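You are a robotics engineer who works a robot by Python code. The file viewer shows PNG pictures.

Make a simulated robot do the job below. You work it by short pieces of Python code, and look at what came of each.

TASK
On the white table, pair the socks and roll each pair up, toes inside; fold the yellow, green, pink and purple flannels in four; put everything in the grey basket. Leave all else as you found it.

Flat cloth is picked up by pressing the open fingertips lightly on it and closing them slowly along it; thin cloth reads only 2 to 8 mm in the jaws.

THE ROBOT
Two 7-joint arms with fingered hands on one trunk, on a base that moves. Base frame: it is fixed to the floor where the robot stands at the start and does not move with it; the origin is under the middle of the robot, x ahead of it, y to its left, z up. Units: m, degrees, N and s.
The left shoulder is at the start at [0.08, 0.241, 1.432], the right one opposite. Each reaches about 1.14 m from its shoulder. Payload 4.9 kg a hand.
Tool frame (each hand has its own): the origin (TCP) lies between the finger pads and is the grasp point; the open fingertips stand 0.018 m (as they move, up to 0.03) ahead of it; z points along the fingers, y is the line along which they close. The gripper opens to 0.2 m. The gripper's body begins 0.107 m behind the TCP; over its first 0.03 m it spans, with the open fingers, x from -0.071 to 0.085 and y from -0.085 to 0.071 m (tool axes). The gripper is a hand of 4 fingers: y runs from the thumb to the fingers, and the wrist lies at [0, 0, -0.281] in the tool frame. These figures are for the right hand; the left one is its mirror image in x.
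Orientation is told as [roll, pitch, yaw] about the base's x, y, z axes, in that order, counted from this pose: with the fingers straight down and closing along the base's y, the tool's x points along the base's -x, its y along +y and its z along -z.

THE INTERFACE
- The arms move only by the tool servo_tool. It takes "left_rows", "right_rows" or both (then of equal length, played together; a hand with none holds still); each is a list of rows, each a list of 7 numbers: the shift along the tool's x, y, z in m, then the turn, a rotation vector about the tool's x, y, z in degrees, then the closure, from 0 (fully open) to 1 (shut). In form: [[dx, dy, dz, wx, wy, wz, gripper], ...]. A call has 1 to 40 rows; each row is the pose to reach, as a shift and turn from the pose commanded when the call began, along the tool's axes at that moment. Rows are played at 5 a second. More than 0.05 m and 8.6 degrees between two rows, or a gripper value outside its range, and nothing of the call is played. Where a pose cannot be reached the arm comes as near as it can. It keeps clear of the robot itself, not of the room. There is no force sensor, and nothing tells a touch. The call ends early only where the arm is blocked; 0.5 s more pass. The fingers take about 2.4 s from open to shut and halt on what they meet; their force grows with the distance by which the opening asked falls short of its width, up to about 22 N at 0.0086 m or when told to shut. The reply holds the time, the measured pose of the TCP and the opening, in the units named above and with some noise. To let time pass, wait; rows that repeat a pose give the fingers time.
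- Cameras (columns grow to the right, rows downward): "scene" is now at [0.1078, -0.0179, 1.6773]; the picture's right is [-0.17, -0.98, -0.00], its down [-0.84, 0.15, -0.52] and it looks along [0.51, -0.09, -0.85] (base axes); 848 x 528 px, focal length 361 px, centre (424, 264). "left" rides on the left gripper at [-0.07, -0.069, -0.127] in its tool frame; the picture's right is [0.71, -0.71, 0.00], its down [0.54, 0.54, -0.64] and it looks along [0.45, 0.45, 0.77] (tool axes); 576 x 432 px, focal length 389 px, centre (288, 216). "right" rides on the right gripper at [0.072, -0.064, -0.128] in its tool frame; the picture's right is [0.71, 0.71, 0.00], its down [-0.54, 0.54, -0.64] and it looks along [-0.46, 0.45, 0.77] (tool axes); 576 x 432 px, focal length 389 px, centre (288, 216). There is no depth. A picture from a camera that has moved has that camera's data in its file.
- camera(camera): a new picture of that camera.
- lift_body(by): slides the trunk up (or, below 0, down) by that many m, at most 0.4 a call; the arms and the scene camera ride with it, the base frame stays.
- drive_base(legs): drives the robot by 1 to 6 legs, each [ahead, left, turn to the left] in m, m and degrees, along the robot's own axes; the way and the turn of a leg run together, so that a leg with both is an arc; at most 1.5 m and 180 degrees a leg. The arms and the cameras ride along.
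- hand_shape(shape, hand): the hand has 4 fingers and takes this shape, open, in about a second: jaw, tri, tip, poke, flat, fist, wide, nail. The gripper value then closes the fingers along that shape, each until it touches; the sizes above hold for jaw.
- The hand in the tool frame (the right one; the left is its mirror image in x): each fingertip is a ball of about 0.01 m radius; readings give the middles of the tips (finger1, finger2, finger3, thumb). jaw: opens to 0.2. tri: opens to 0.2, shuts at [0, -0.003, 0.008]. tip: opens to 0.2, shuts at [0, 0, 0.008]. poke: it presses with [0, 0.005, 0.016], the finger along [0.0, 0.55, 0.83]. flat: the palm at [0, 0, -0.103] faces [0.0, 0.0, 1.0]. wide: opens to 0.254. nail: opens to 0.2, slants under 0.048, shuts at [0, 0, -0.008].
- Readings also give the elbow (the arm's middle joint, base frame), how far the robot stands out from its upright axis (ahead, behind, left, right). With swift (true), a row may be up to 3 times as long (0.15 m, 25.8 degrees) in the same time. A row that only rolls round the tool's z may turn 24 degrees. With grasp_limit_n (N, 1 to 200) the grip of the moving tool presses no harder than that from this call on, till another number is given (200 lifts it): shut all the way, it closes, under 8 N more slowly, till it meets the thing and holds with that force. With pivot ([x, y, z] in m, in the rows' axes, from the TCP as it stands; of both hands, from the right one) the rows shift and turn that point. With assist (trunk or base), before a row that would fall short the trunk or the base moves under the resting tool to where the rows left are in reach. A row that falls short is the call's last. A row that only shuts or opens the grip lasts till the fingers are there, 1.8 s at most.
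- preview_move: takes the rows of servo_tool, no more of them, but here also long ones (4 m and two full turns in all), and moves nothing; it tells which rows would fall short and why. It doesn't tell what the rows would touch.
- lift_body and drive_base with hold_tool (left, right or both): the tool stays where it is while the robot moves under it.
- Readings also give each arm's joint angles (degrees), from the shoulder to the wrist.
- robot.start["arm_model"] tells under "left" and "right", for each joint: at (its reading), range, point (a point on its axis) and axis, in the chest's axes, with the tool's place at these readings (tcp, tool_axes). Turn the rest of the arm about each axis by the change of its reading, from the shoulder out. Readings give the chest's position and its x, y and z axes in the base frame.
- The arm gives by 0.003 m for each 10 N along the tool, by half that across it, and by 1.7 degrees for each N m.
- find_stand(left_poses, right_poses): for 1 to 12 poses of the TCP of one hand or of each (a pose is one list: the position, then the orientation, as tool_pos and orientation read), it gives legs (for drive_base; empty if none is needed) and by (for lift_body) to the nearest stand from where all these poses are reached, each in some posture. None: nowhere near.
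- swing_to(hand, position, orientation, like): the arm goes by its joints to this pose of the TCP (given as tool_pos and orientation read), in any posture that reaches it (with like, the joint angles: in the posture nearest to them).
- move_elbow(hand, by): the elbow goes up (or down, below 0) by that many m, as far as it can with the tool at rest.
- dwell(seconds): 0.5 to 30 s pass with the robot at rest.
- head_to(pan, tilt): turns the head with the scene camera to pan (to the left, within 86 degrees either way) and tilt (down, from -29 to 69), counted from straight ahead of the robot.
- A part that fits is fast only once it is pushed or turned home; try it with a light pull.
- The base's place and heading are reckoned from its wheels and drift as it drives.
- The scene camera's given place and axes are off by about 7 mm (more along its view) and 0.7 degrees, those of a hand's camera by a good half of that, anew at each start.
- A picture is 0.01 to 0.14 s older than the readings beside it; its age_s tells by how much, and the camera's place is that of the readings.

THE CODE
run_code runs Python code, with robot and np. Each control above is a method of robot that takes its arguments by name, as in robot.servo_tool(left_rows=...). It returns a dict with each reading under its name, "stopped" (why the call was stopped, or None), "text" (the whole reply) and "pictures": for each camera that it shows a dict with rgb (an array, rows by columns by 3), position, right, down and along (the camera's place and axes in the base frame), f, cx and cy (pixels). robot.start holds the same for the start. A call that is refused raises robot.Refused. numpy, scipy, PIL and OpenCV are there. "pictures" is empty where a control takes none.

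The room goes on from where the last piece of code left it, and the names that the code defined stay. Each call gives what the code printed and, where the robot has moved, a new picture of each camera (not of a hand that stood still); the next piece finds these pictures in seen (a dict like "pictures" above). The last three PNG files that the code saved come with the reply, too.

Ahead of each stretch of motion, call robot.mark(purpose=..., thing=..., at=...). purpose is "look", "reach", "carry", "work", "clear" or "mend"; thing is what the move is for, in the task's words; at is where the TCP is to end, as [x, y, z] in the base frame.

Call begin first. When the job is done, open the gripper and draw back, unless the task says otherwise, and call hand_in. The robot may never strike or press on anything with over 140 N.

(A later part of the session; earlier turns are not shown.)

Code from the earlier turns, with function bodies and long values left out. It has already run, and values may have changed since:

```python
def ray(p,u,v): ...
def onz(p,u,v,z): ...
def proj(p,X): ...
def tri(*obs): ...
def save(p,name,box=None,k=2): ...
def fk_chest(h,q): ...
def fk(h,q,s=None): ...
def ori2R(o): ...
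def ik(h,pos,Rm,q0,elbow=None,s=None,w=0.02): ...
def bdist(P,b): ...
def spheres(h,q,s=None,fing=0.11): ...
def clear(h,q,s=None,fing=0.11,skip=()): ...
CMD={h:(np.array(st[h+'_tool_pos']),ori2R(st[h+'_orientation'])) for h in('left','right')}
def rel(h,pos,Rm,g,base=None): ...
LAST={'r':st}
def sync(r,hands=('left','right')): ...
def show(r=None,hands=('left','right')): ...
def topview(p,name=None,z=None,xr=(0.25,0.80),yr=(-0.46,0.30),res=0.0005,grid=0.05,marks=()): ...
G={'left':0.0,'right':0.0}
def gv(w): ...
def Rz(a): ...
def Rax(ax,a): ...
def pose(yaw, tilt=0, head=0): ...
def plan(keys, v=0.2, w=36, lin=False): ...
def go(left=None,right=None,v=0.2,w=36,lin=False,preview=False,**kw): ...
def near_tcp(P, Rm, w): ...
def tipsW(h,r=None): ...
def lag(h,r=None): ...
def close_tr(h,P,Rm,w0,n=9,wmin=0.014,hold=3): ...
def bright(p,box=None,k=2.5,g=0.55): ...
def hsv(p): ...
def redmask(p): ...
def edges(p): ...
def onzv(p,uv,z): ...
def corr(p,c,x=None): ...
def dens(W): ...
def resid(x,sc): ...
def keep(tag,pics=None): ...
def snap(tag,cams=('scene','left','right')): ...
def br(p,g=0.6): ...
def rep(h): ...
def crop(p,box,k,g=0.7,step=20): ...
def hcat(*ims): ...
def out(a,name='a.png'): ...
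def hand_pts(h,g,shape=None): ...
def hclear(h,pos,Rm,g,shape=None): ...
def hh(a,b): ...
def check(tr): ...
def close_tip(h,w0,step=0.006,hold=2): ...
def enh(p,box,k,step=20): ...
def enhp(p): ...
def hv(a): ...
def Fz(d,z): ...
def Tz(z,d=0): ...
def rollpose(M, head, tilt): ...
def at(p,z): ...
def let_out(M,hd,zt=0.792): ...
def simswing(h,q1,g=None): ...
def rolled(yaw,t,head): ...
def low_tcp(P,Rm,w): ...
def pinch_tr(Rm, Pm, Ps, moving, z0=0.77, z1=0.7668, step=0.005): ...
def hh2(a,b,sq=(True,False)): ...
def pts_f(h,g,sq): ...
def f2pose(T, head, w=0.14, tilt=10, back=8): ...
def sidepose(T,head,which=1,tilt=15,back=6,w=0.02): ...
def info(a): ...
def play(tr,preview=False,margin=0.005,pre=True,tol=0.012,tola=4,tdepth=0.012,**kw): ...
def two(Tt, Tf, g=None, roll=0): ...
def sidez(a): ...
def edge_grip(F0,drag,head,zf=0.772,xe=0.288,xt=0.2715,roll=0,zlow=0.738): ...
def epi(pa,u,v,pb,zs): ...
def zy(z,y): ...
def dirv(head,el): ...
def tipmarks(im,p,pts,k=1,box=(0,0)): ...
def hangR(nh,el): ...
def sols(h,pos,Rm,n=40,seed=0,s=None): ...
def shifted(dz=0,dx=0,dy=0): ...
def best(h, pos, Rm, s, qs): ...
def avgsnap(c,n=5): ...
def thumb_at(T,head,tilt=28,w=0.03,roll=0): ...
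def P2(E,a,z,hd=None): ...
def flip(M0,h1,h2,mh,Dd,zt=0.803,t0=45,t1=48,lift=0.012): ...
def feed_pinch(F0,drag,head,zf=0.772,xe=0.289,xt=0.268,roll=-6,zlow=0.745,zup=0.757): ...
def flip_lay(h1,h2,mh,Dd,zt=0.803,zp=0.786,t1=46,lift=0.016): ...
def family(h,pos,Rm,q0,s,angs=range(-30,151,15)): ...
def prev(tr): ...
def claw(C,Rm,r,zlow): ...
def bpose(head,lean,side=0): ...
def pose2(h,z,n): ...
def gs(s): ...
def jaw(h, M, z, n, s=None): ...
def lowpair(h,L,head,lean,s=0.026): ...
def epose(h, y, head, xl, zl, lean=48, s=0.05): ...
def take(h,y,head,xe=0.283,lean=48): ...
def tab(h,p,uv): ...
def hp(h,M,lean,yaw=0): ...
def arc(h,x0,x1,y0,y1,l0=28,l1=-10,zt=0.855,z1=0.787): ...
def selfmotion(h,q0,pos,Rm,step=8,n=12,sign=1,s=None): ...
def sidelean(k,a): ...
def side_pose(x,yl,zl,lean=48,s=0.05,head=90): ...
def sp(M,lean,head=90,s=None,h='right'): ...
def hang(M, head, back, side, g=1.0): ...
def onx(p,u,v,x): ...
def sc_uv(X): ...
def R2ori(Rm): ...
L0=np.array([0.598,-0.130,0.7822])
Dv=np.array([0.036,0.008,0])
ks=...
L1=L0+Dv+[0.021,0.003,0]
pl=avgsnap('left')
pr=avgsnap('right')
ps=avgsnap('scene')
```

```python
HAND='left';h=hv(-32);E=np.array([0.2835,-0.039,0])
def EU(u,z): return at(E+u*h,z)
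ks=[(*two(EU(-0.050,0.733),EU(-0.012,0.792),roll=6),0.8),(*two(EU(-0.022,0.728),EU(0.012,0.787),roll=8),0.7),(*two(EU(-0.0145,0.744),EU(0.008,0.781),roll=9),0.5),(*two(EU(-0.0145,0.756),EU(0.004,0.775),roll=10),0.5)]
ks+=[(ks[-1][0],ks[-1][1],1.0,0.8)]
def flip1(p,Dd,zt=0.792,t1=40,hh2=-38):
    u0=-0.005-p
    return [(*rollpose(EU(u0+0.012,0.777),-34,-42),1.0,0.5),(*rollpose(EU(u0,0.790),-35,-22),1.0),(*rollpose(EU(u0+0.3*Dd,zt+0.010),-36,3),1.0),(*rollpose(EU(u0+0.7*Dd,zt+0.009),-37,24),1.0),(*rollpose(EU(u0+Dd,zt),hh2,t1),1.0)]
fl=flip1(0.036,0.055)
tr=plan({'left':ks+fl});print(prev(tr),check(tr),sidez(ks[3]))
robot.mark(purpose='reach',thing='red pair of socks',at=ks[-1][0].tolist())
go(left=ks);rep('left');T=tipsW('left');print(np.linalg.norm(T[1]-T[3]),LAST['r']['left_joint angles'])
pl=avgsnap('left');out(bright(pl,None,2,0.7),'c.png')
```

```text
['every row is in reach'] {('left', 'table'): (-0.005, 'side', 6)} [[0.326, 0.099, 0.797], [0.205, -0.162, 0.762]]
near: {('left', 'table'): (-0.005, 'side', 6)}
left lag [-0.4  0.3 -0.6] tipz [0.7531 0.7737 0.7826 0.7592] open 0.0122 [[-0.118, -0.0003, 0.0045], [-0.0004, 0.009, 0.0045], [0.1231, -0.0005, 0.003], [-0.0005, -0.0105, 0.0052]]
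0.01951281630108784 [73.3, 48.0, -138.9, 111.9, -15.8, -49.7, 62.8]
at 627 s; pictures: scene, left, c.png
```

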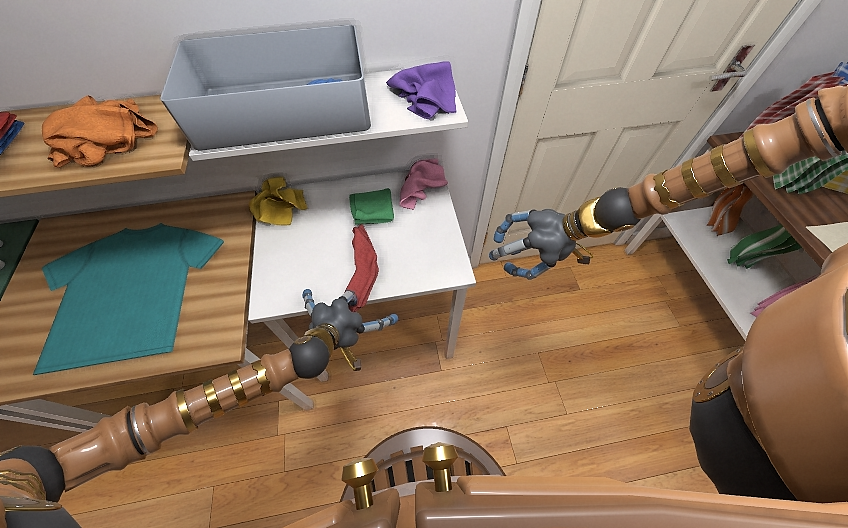

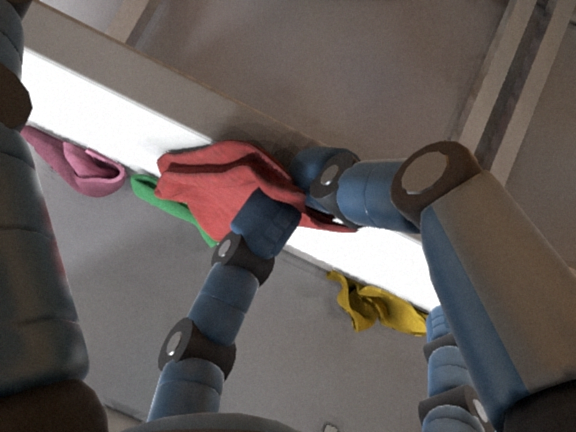

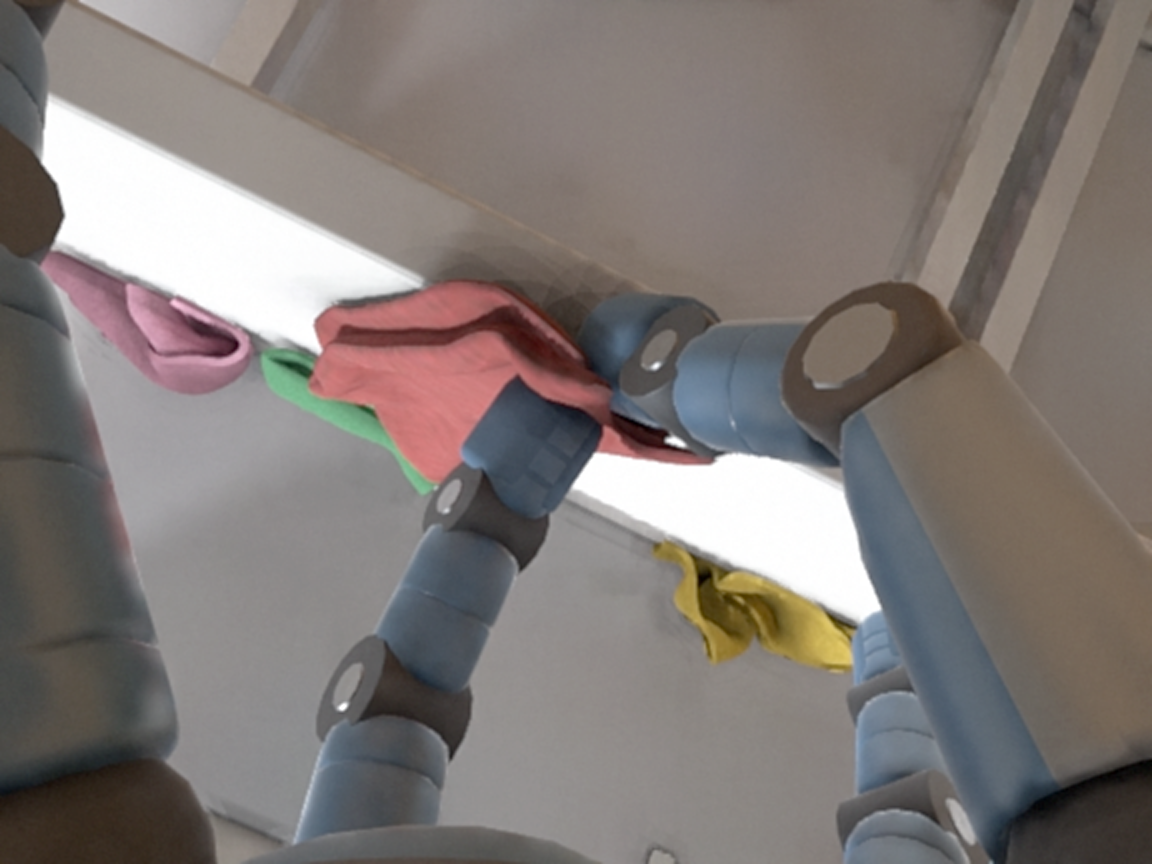

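```python
import inspect
ps=avgsnap('scene');pl=avgsnap('left')
topview(ps,'a.png',xr=(0.2,0.78),yr=(-0.42,0.28),res=0.0007)
out(bright(pl,None,1.6,0.7),'b.png')
out(bright(ps,None,1.3,0.8),'c.png')
rep('left');print(tipsW('left').round(4));print(E,CMD['left'],G)
```

```text
left lag [-0.4  0.3 -0.6] tipz [0.7531 0.7737 0.7826 0.7592] open 0.0122 [[-0.118, -0.0003, 0.0045], [-0.0004, 0.009, 0.0045], [0.1231, -0.0005, 0.003], [-0.0005, -0.0105, 0.0052]]
[[ 0.2267 -0.1413  0.7531]
 [ 0.2813 -0.0388  0.7737]
 [ 0.3263  0.0763  0.7826]
 [ 0.2703 -0.0319  0.7592]]
[ 0.2835 -0.039   0.    ] (array([ 0.2735, -0.0344,  0.771 ]), array([[ 0.4164,  0.5916,  0.6904],
       [ 0.9011, -0.3697, -0.2266],
       [ 0.1211,  0.7165, -0.687 ]])) {'left': 1.0, 'right': 0.7464466094067261}
at 627 s; pictures: a.png, b.png, c.png
```

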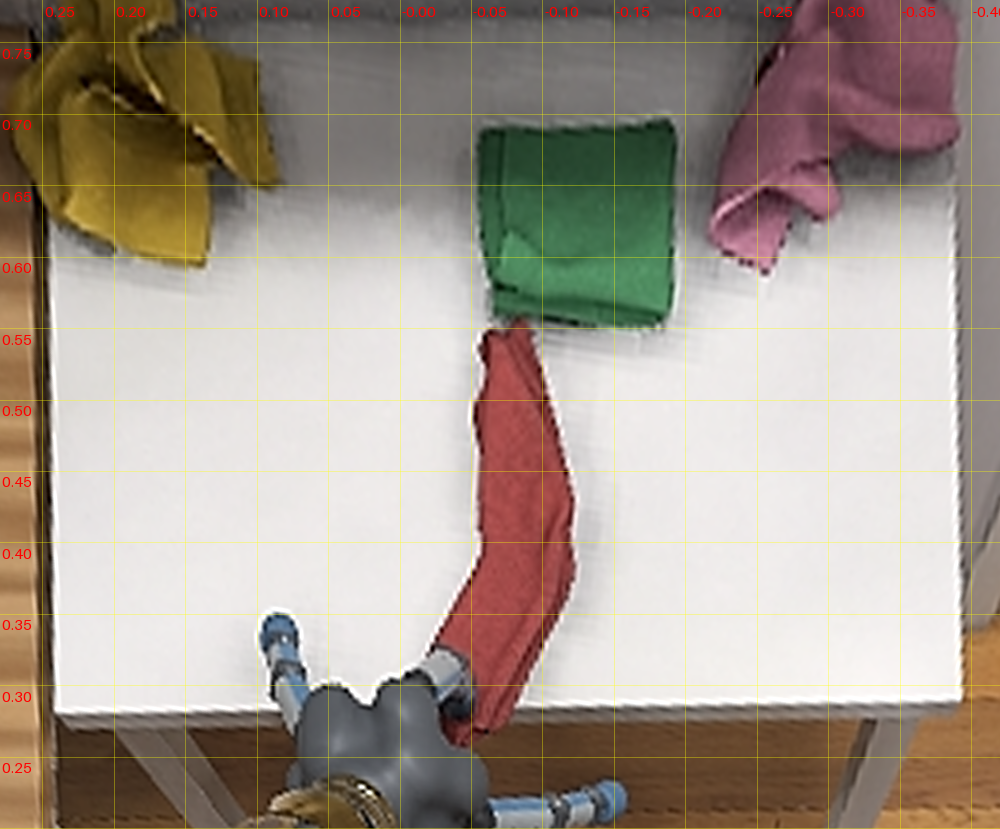

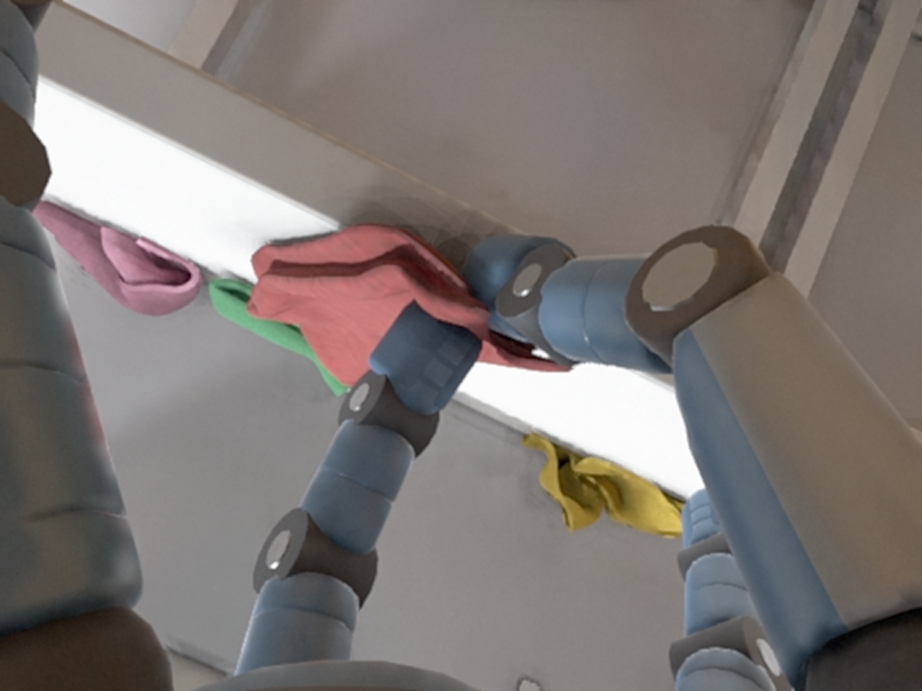

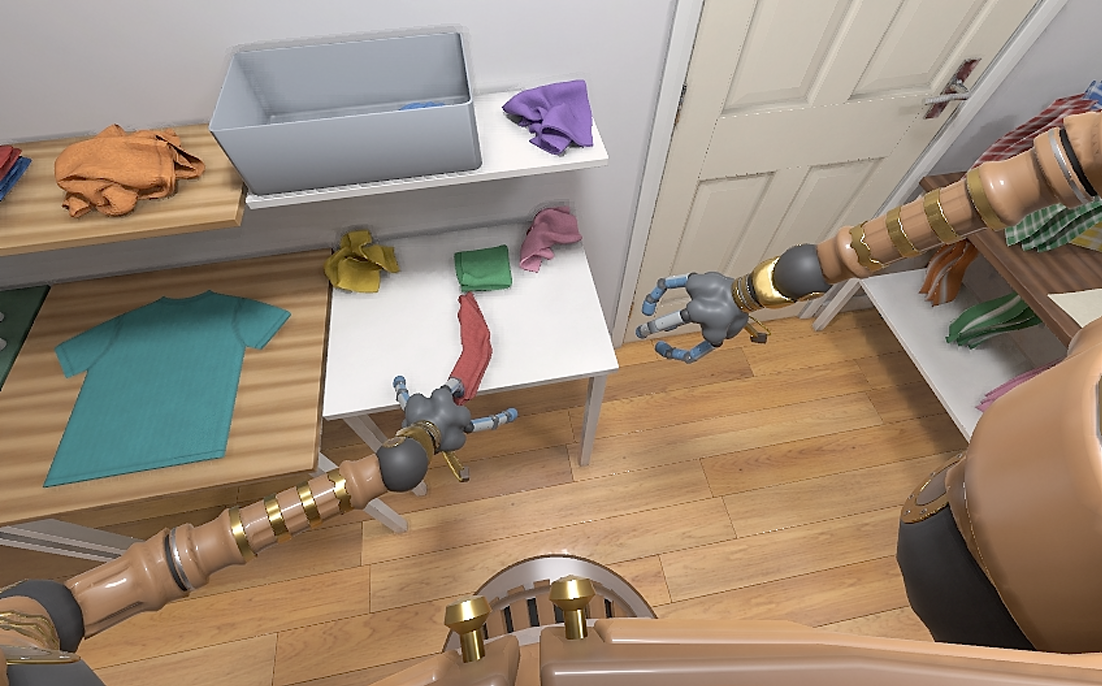

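```python
h=hv(-32);fl=flip1(0.036,0.055)
robot.mark(purpose='work',thing='red socks',at=[float(x) for x in fl[-1][0]])
go(left=fl[:3],v=0.08)
rep('left')
ps=avgsnap('scene');pl=avgsnap('left')
topview(ps,'a.png',xr=(0.15,0.62),yr=(-0.25,0.15),res=0.0005)
out(bright(pl,None,1.6,0.7),'b.png')
```

```text
near: {('left', 'table'): (0.003, 'finger', 0)}
left lag [ 0.5  0.6 -0.5] tipz [0.8003 0.8032 0.8006 0.801 ] open 0.0116 [[-0.1151, -0.0003, 0.0064], [-0.0005, 0.0081, 0.0029], [0.1166, -0.0002, 0.0057], [-0.0003, -0.0109, 0.0061]]
at 631 s; pictures: scene, left, a.png, b.png
```

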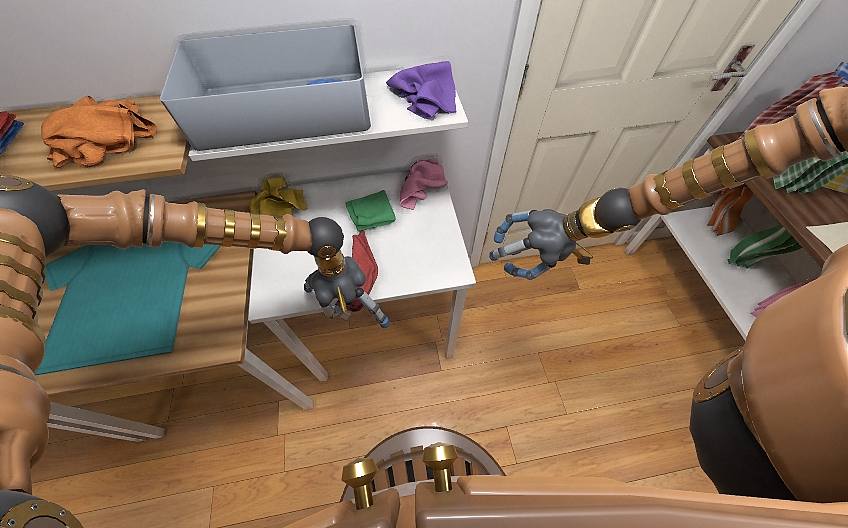

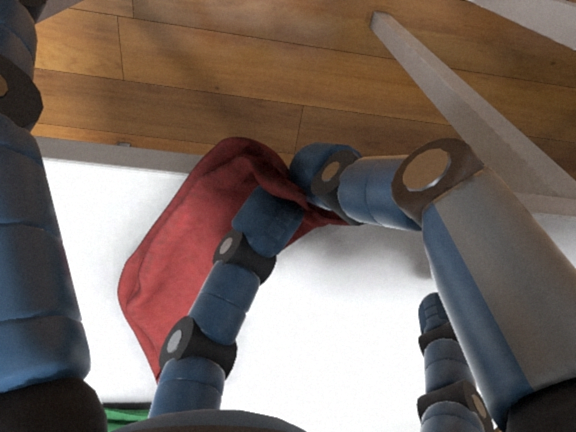

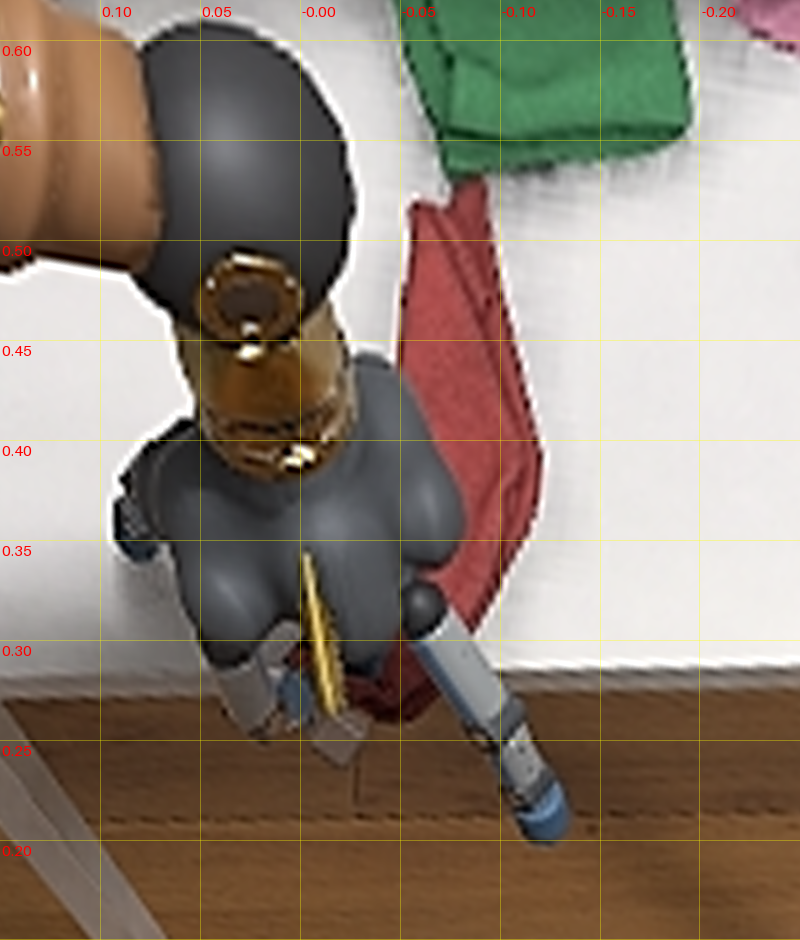

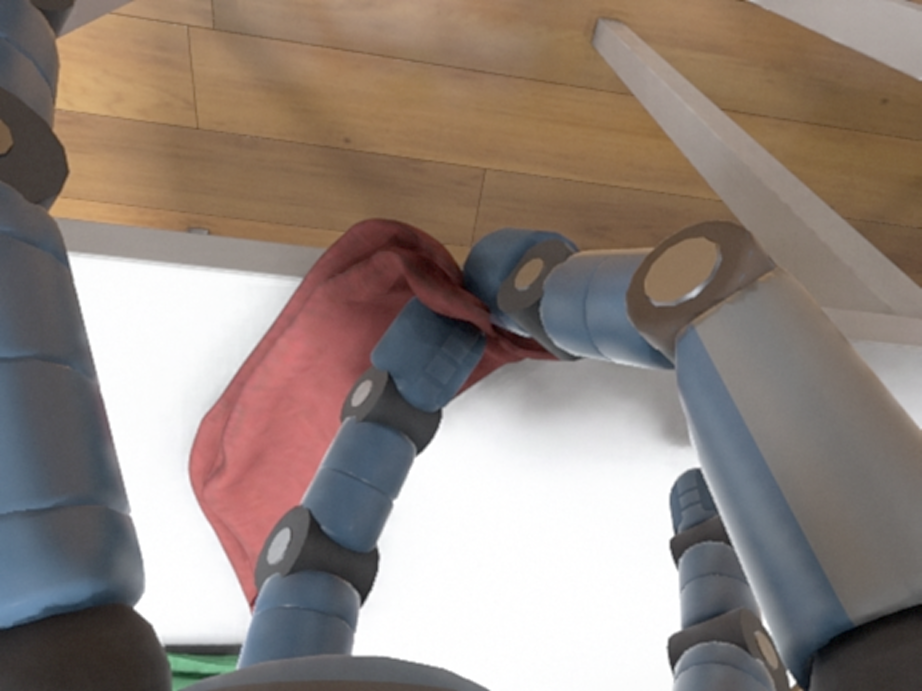

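```python
go(left=fl[3:],v=0.08)
rep('left');print(tipsW('left').round(4))
ps=avgsnap('scene');pl=avgsnap('left')
topview(ps,'a.png',xr=(0.15,0.62),yr=(-0.25,0.15),res=0.0005,z=0.775)
out(bright(pl,None,1.6,0.7),'b.png')
```

```text
near: {('left', 'table'): (0.01, 'finger', 5)}
left lag [ 0.3  0.2 -0.9] tipz [0.7908 0.7875 0.7901 0.7973] open 0.0116 [[-0.1151, -0.0003, 0.0064], [-0.0005, 0.0081, 0.0029], [0.1166, -0.0002, 0.0057], [-0.0003, -0.0109, 0.0061]]
[[ 0.2237 -0.1361  0.7908]
 [ 0.3013 -0.0513  0.7875]
 [ 0.3671  0.0459  0.7901]
 [ 0.2884 -0.0409  0.7973]]
at 634 s; pictures: scene, left, a.png, b.png
```

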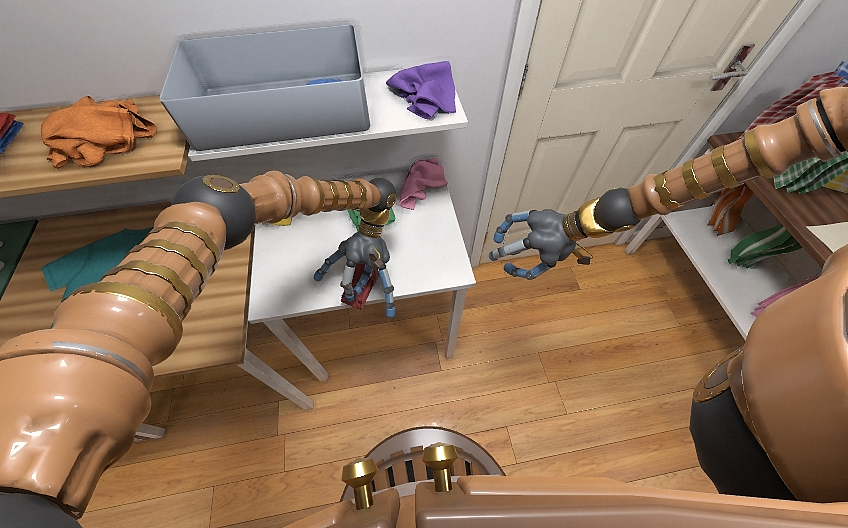

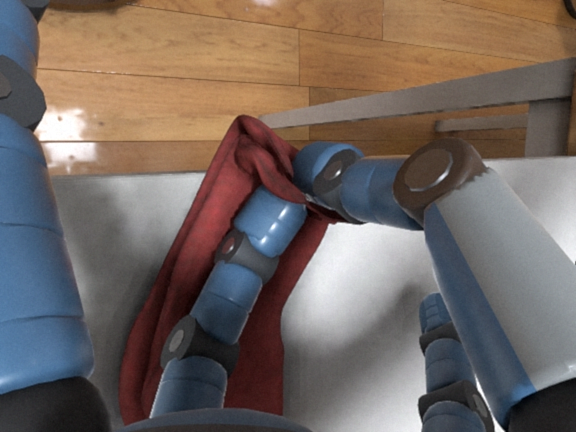

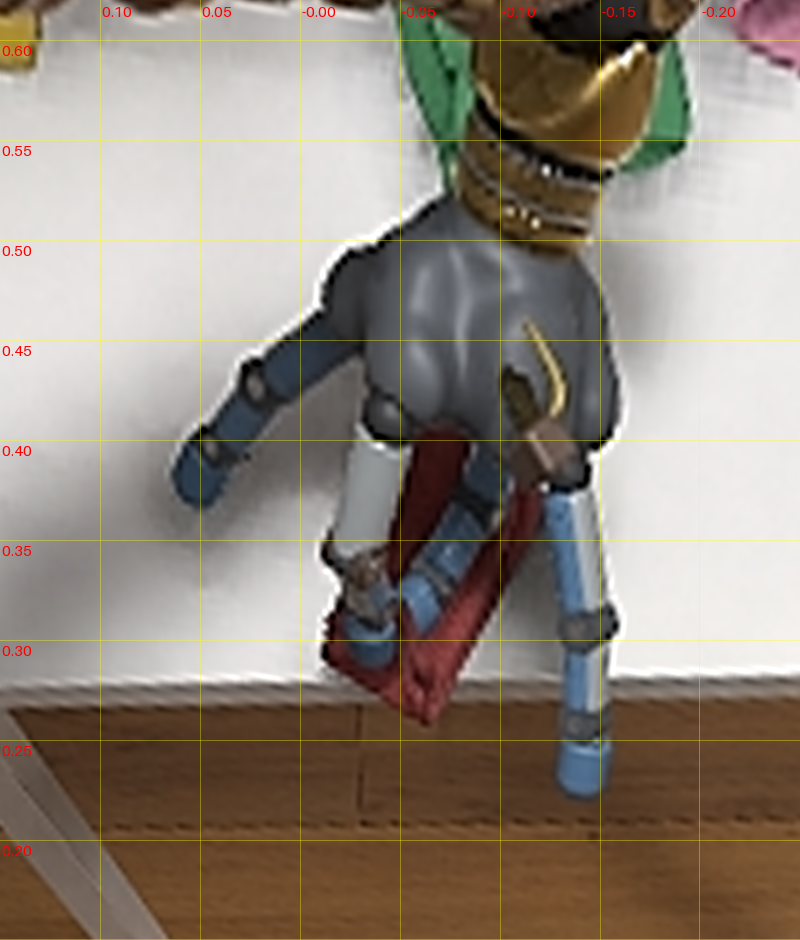

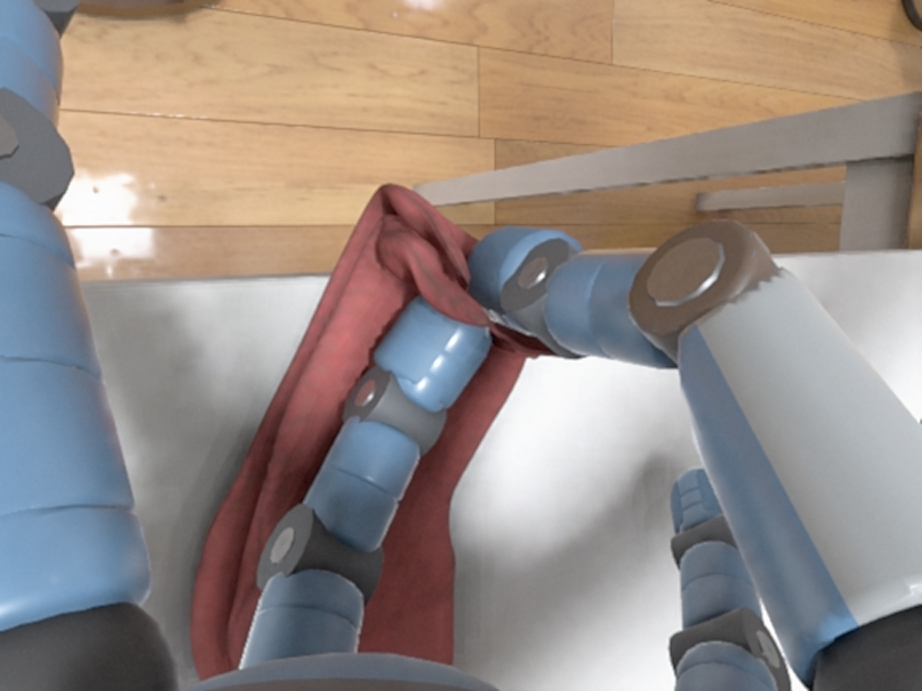

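```python
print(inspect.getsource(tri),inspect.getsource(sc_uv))
out(hcat(crop(ps,(325,270,395,325),10,0.7,10),crop(pl,(190,100,370,260),3.5,0.6)))
print(proj(ps,tipsW('left')).round(1),proj(pl,tipsW('left')).round(1))
```

```text
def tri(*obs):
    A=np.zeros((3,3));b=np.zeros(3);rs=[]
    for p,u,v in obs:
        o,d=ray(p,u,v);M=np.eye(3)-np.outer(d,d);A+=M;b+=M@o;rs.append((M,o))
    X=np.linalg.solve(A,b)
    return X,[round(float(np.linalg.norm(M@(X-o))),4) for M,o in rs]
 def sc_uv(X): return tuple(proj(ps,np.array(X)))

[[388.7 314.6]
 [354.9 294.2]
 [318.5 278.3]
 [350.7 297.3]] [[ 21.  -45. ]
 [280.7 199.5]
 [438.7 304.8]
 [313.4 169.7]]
at 634 s; pictures: a.png
```

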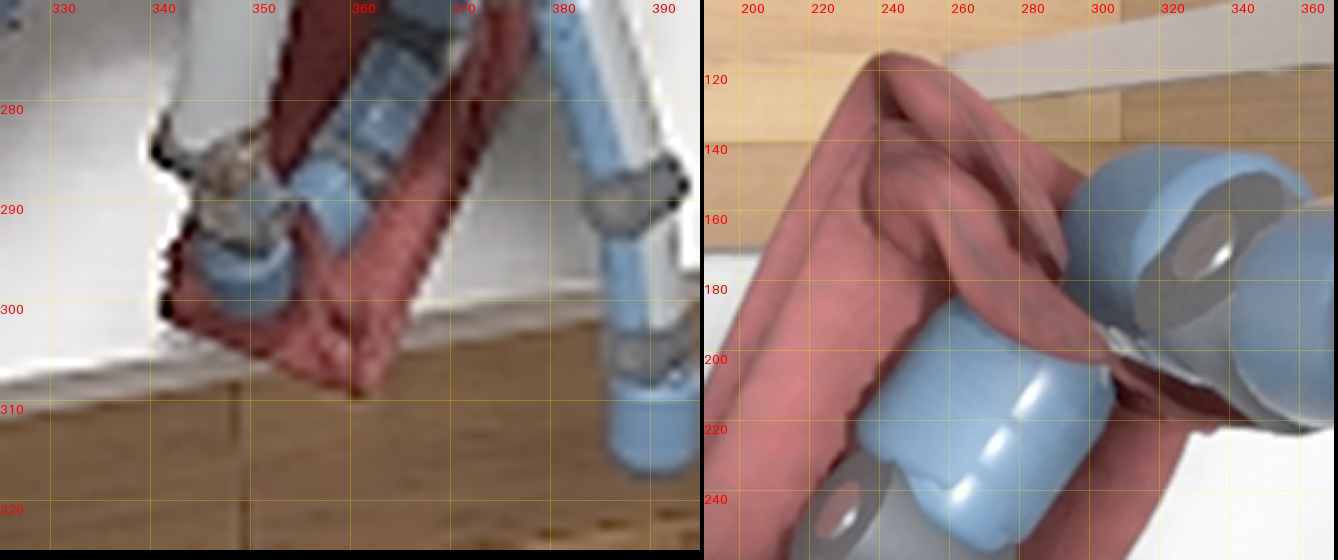

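```python
X,e=tri((ps,361,309.5),(pl,243,116));print(X,e,'u',(X-E)[:2]@h[:2])
for z in(0.77,0.78,0.79):
    a=onz(ps,341,301.5,z);b=onz(ps,361,309.5,z);print(z,a.round(3),((a-E)[:2]@h[:2]).round(3),b.round(3),((b-E)[:2]@h[:2]).round(3))
T=tipsW('left');M=(T[1]+T[3])/2;print(M,(M-E)[:2]@h[:2])
```

```text
[ 0.2643 -0.0603  0.7644] [0.0015, 0.0015] u -0.004950558924931569
0.77 [ 0.294 -0.01   0.77 ] -0.006 [ 0.261 -0.062  0.77 ] -0.007
0.78 [ 0.289 -0.011  0.78 ] -0.01 [ 0.256 -0.064  0.78 ] -0.01
0.79 [ 0.284 -0.013  0.79 ] -0.013 [ 0.251 -0.065  0.79 ] -0.014
[ 0.2948 -0.0461  0.7924] 0.013341889095012825
at 634 s; pictures: none, as the robot has not moved
```

```python
h=hv(-34)
ks=[(*rollpose(EU(0.032,0.7905),-37,40),1.0,0.6),
    (*two(EU(0.022,0.798),EU(0.048,0.7855)),0.6),
    (*two(EU(0.018,0.791),EU(0.064,0.793)),0.6),
    (*two(EU(0.015,0.784),EU(0.062,0.803)),0.6)]
robot.mark(purpose='work',thing='red socks',at=[float(x) for x in ks[-1][0]])
tr=plan({'left':ks},0.08);print(prev(tr));play(tr)
rep('left');print(tipsW('left').round(4))
ps=avgsnap('scene');pl=avgsnap('left')
topview(ps,'a.png',xr=(0.15,0.62),yr=(-0.25,0.15),res=0.0005,z=0.775)
out(bright(pl,None,1.6,0.7),'b.png')
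```

```text
['every row is in reach']
near: {('left', 'table'): (0.009, 'finger', 0)}
left lag [-0.1  0.5 -0. ] tipz [0.8085 0.8026 0.8116 0.7841] open 0.0314 [[-0.1388, 0.0002, -0.0073], [0.0, 0.0247, 0.0081], [0.1466, -0.0004, -0.0125], [-0.0004, -0.0251, 0.008]]
[[ 0.2329 -0.1719  0.8085]
 [ 0.3343 -0.0729  0.8026]
 [ 0.3908  0.0659  0.8116]
 [ 0.2957 -0.0474  0.7841]]
at 638 s; pictures: scene, left, a.png, b.png
```

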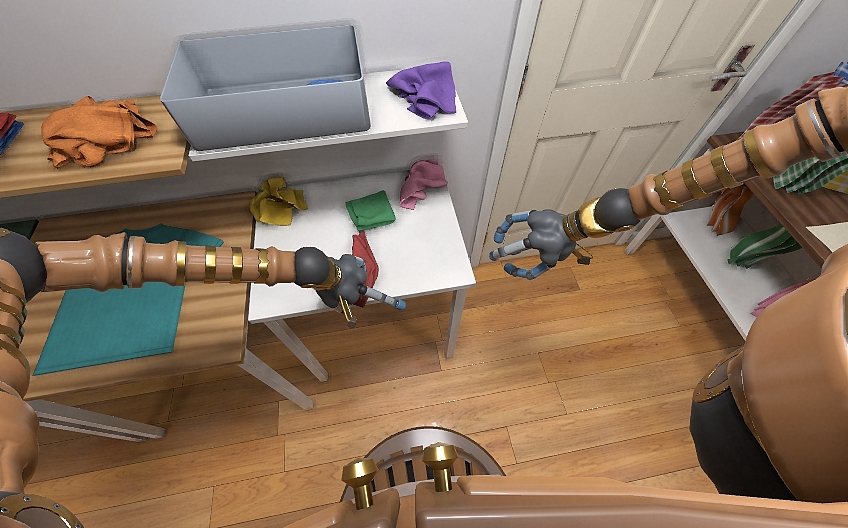

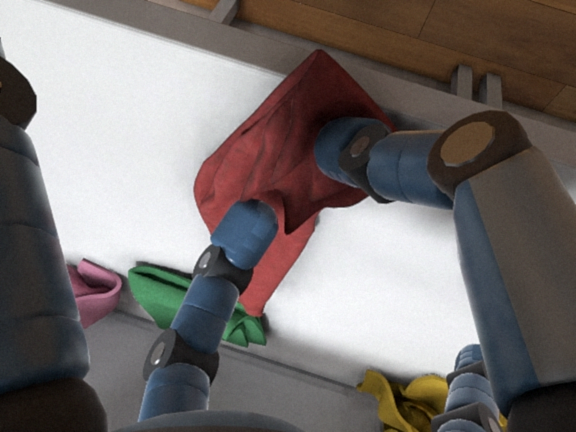

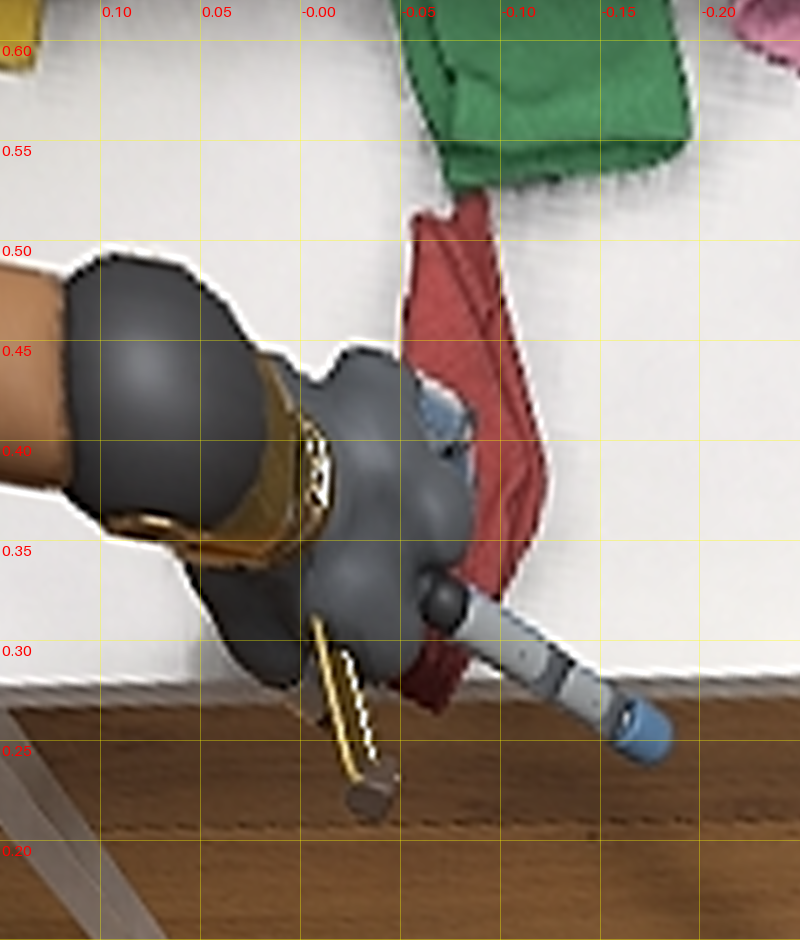

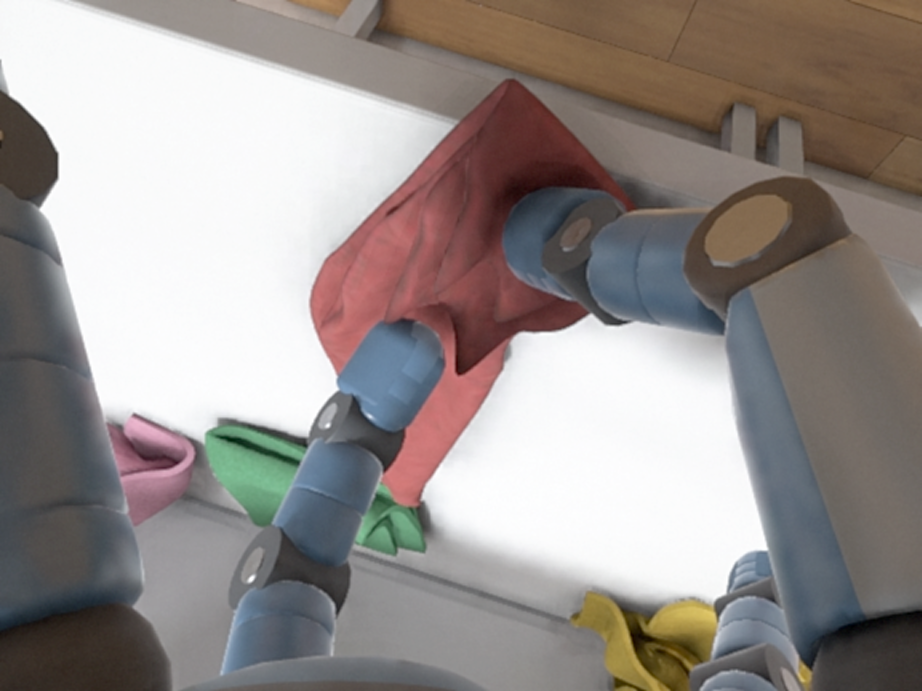

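```python
pl=avgsnap('left',8)
out(crop(pl,(170,30,430,330),4,0.55))
print(proj(pl,tipsW('left')).round(1))
for uv in[(318,50),(395,130),(290,233),(195,185),(340,205)]:
    print(uv,[(z,onz(pl,*uv,z).round(3)[:2].tolist()) for z in(0.768,0.78,0.795)])
```

```text
[[-121.6 -115.7]
 [ 253.8  217.3]
 [ 476.3  358.3]
 [ 336.8  149.7]]
(318, 50) [(0.768, [0.267, -0.066]), (0.78, [0.259, -0.065]), (0.795, [0.249, -0.063])]
(395, 130) [(0.768, [0.291, -0.027]), (0.78, [0.281, -0.03]), (0.795, [0.268, -0.033])]
(290, 233) [(0.768, [0.397, -0.055]), (0.78, [0.376, -0.055]), (0.795, [0.351, -0.055])]
(195, 185) [(0.768, [0.377, -0.118]), (0.78, [0.359, -0.112]), (0.795, [0.335, -0.105])]
(340, 205) [(0.768, [0.352, -0.034]), (0.78, [0.336, -0.036]), (0.795, [0.315, -0.038])]
at 638 s; pictures: a.png
```

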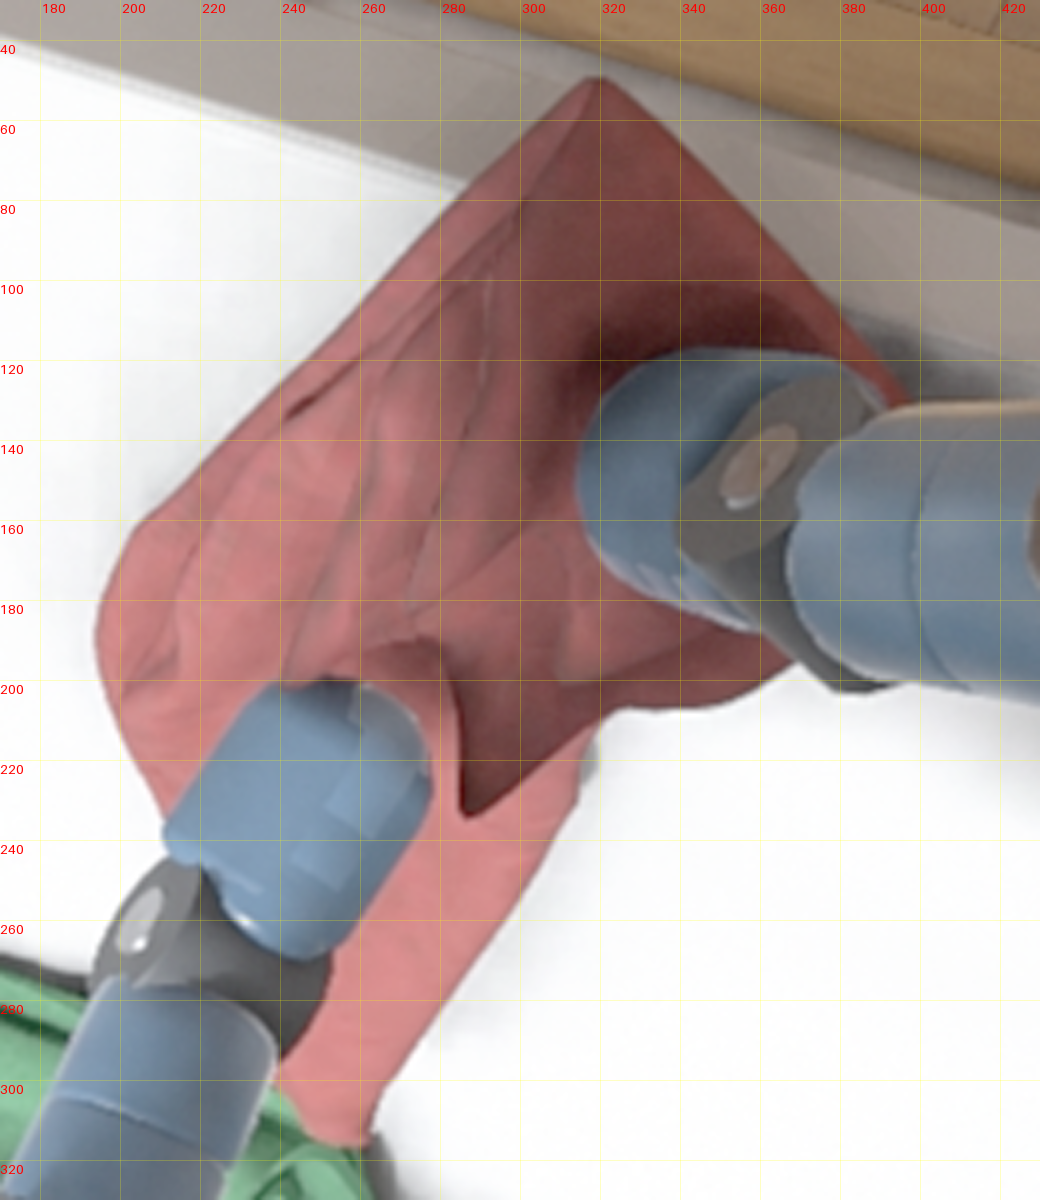

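```python
h=hv(-32)
F0=np.array([0.313,-0.055,0.7715])
ks=[(*two(EU(0.014,0.7845),EU(0.070,0.816)),0.5),
    (*two(EU(0.012,0.786),EU(0.046,0.818)),0.5),
    (*two(EU(0.010,0.786),at(F0+0.004*h,0.792)),0.6),
    (*two(EU(0.006,0.788),F0),0.6)]
robot.mark(purpose='work',thing='red socks',at=[float(x) for x in ks[-1][0]])
tr=plan({'left':ks},0.08,w=40);print(prev(tr),len(tr['left']));play(tr)
rep('left');print(tipsW('left').round(4))
ps=avgsnap('scene');pl=avgsnap('left')
topview(ps,'a.png',xr=(0.15,0.62),yr=(-0.25,0.15),res=0.0005,z=0.775)
out(bright(pl,None,1.6,0.7),'b.png')
```

```text
['every row is in reach'] 16
near: {('left', 'table'): (-0.001, 'finger', 15)}
left lag [-0.3 -0.6 -0.3] tipz [0.7962 0.7761 0.7942 0.7874] open 0.0119 [[-0.1442, 0.0, -0.0113], [0.0001, 0.012, 0.0047], [0.1423, -0.0006, -0.0091], [0.0009, -0.0161, 0.0084]]
[[ 0.2427 -0.1817  0.7962]
 [ 0.3111 -0.0547  0.7761]
 [ 0.3735  0.0732  0.7942]
 [ 0.2884 -0.0419  0.7874]]
at 642 s; pictures: scene, left, a.png, b.png
```

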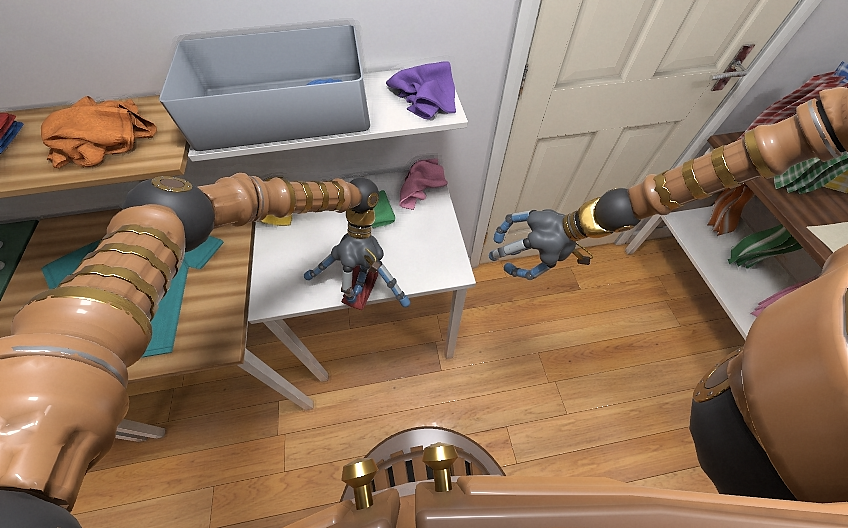

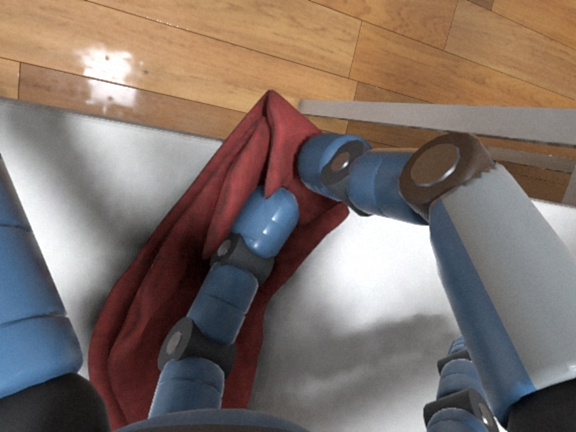

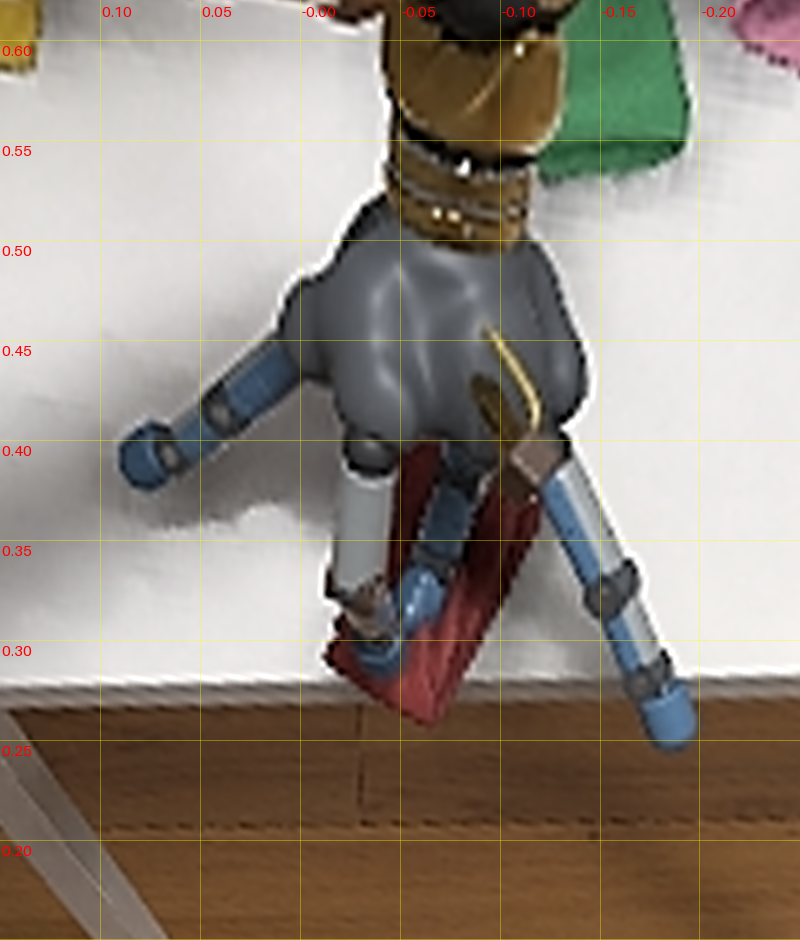

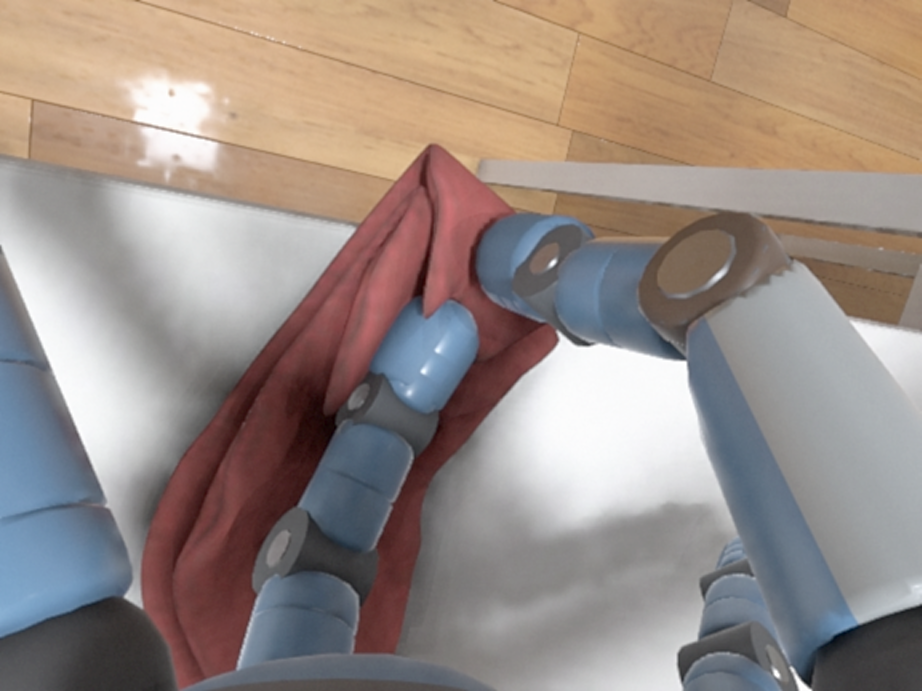

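```python
fd,pn=feed_pinch(F0,-22,-28,zf=0.7715,xe=0.2895,xt=0.268,roll=7)
ks=[(*two(EU(-0.020,0.792),F0,roll=2),0.5),(*two(EU(-0.036,0.774),F0,roll=5),0.5)]+fd
T0=np.array(fd[0][0])
print([np.round(k[0],3) for k in ks])
# thumb path
for k in ks+pn:
    w_=0.2*(1-k[2]);print((k[0]+k[1]@np.array([0,-(0.01+w_/2),0.008])).round(4),(k[0]+k[1]@np.array([0,(0.01+w_/2),0.008])).round(4),np.degrees(np.arccos(-k[1][2,2])).round())
tr=plan({'left':ks},0.08,w=40);print(prev(tr),len(tr['left']))
```

```text
[array([ 0.292, -0.043,  0.789]), array([ 0.283, -0.038,  0.781]), array([ 0.283, -0.042,  0.769]), array([ 0.276, -0.039,  0.765]), array([ 0.273, -0.038,  0.764])]
[ 0.2665 -0.0284  0.792 ] [ 0.313  -0.055   0.7715] 21.0
[ 0.253  -0.0199  0.774 ] [ 0.313  -0.055   0.7715] 5.0
[ 0.2574 -0.0284  0.752 ] [ 0.313  -0.055   0.7715] 19.0
[ 0.2574 -0.0284  0.745 ] [ 0.3012 -0.0503  0.7715] 29.0
[ 0.268  -0.0341  0.745 ] [ 0.2895 -0.0455  0.7715] 48.0
[ 0.268  -0.0341  0.757 ] [ 0.2869 -0.0441  0.778 ] 45.0
[ 0.2711 -0.0357  0.7605] [ 0.2837 -0.0424  0.7745] 45.0
['every row is in reach'] 14
at 642 s; pictures: scene
```

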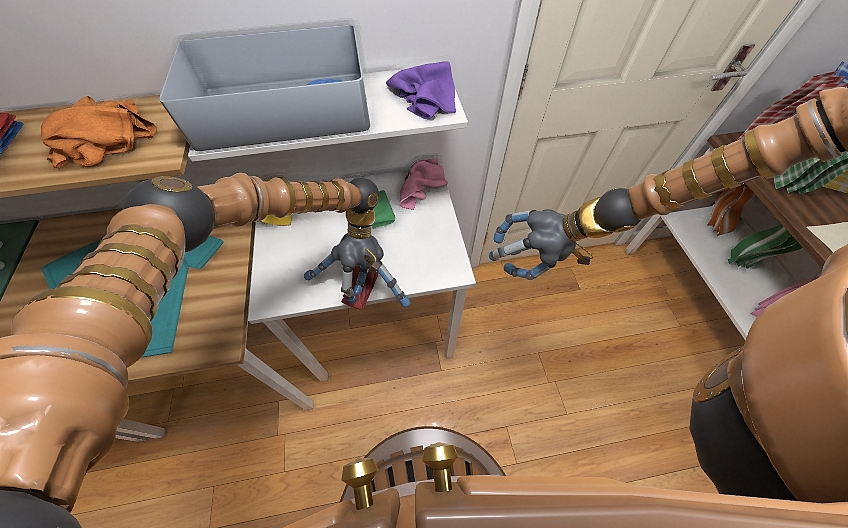

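```python
ks[1]=(*two([0.252,-0.024,0.774],F0,roll=5),0.5)
robot.mark(purpose='work',thing='red socks',at=[float(x) for x in ks[-1][0]])
go(left=ks,v=0.08,w=40)
rep('left');print(tipsW('left').round(4))
ps=avgsnap('scene');pl=avgsnap('left')
topview(ps,'a.png',xr=(0.15,0.62),yr=(-0.25,0.15),res=0.0005,z=0.77)
out(bright(pl,None,1.6,0.7),'b.png')
```

```text
near: {('left', 'table'): (-0.002, 'finger', 7)}
left lag [0.8 0.4 0.4] tipz [0.7584 0.7748 0.7832 0.7482] open 0.0215 [[-0.1415, 0.0007, -0.0086], [0.0006, 0.0219, 0.008], [0.1441, -0.0001, -0.0107], [0.0009, -0.0163, 0.0058]]
[[ 0.2136 -0.1657  0.7584]
 [ 0.2928 -0.0458  0.7748]
 [ 0.322   0.0974  0.7832]
 [ 0.2686 -0.0329  0.7482]]
at 645 s; pictures: scene, left, a.png, b.png
```

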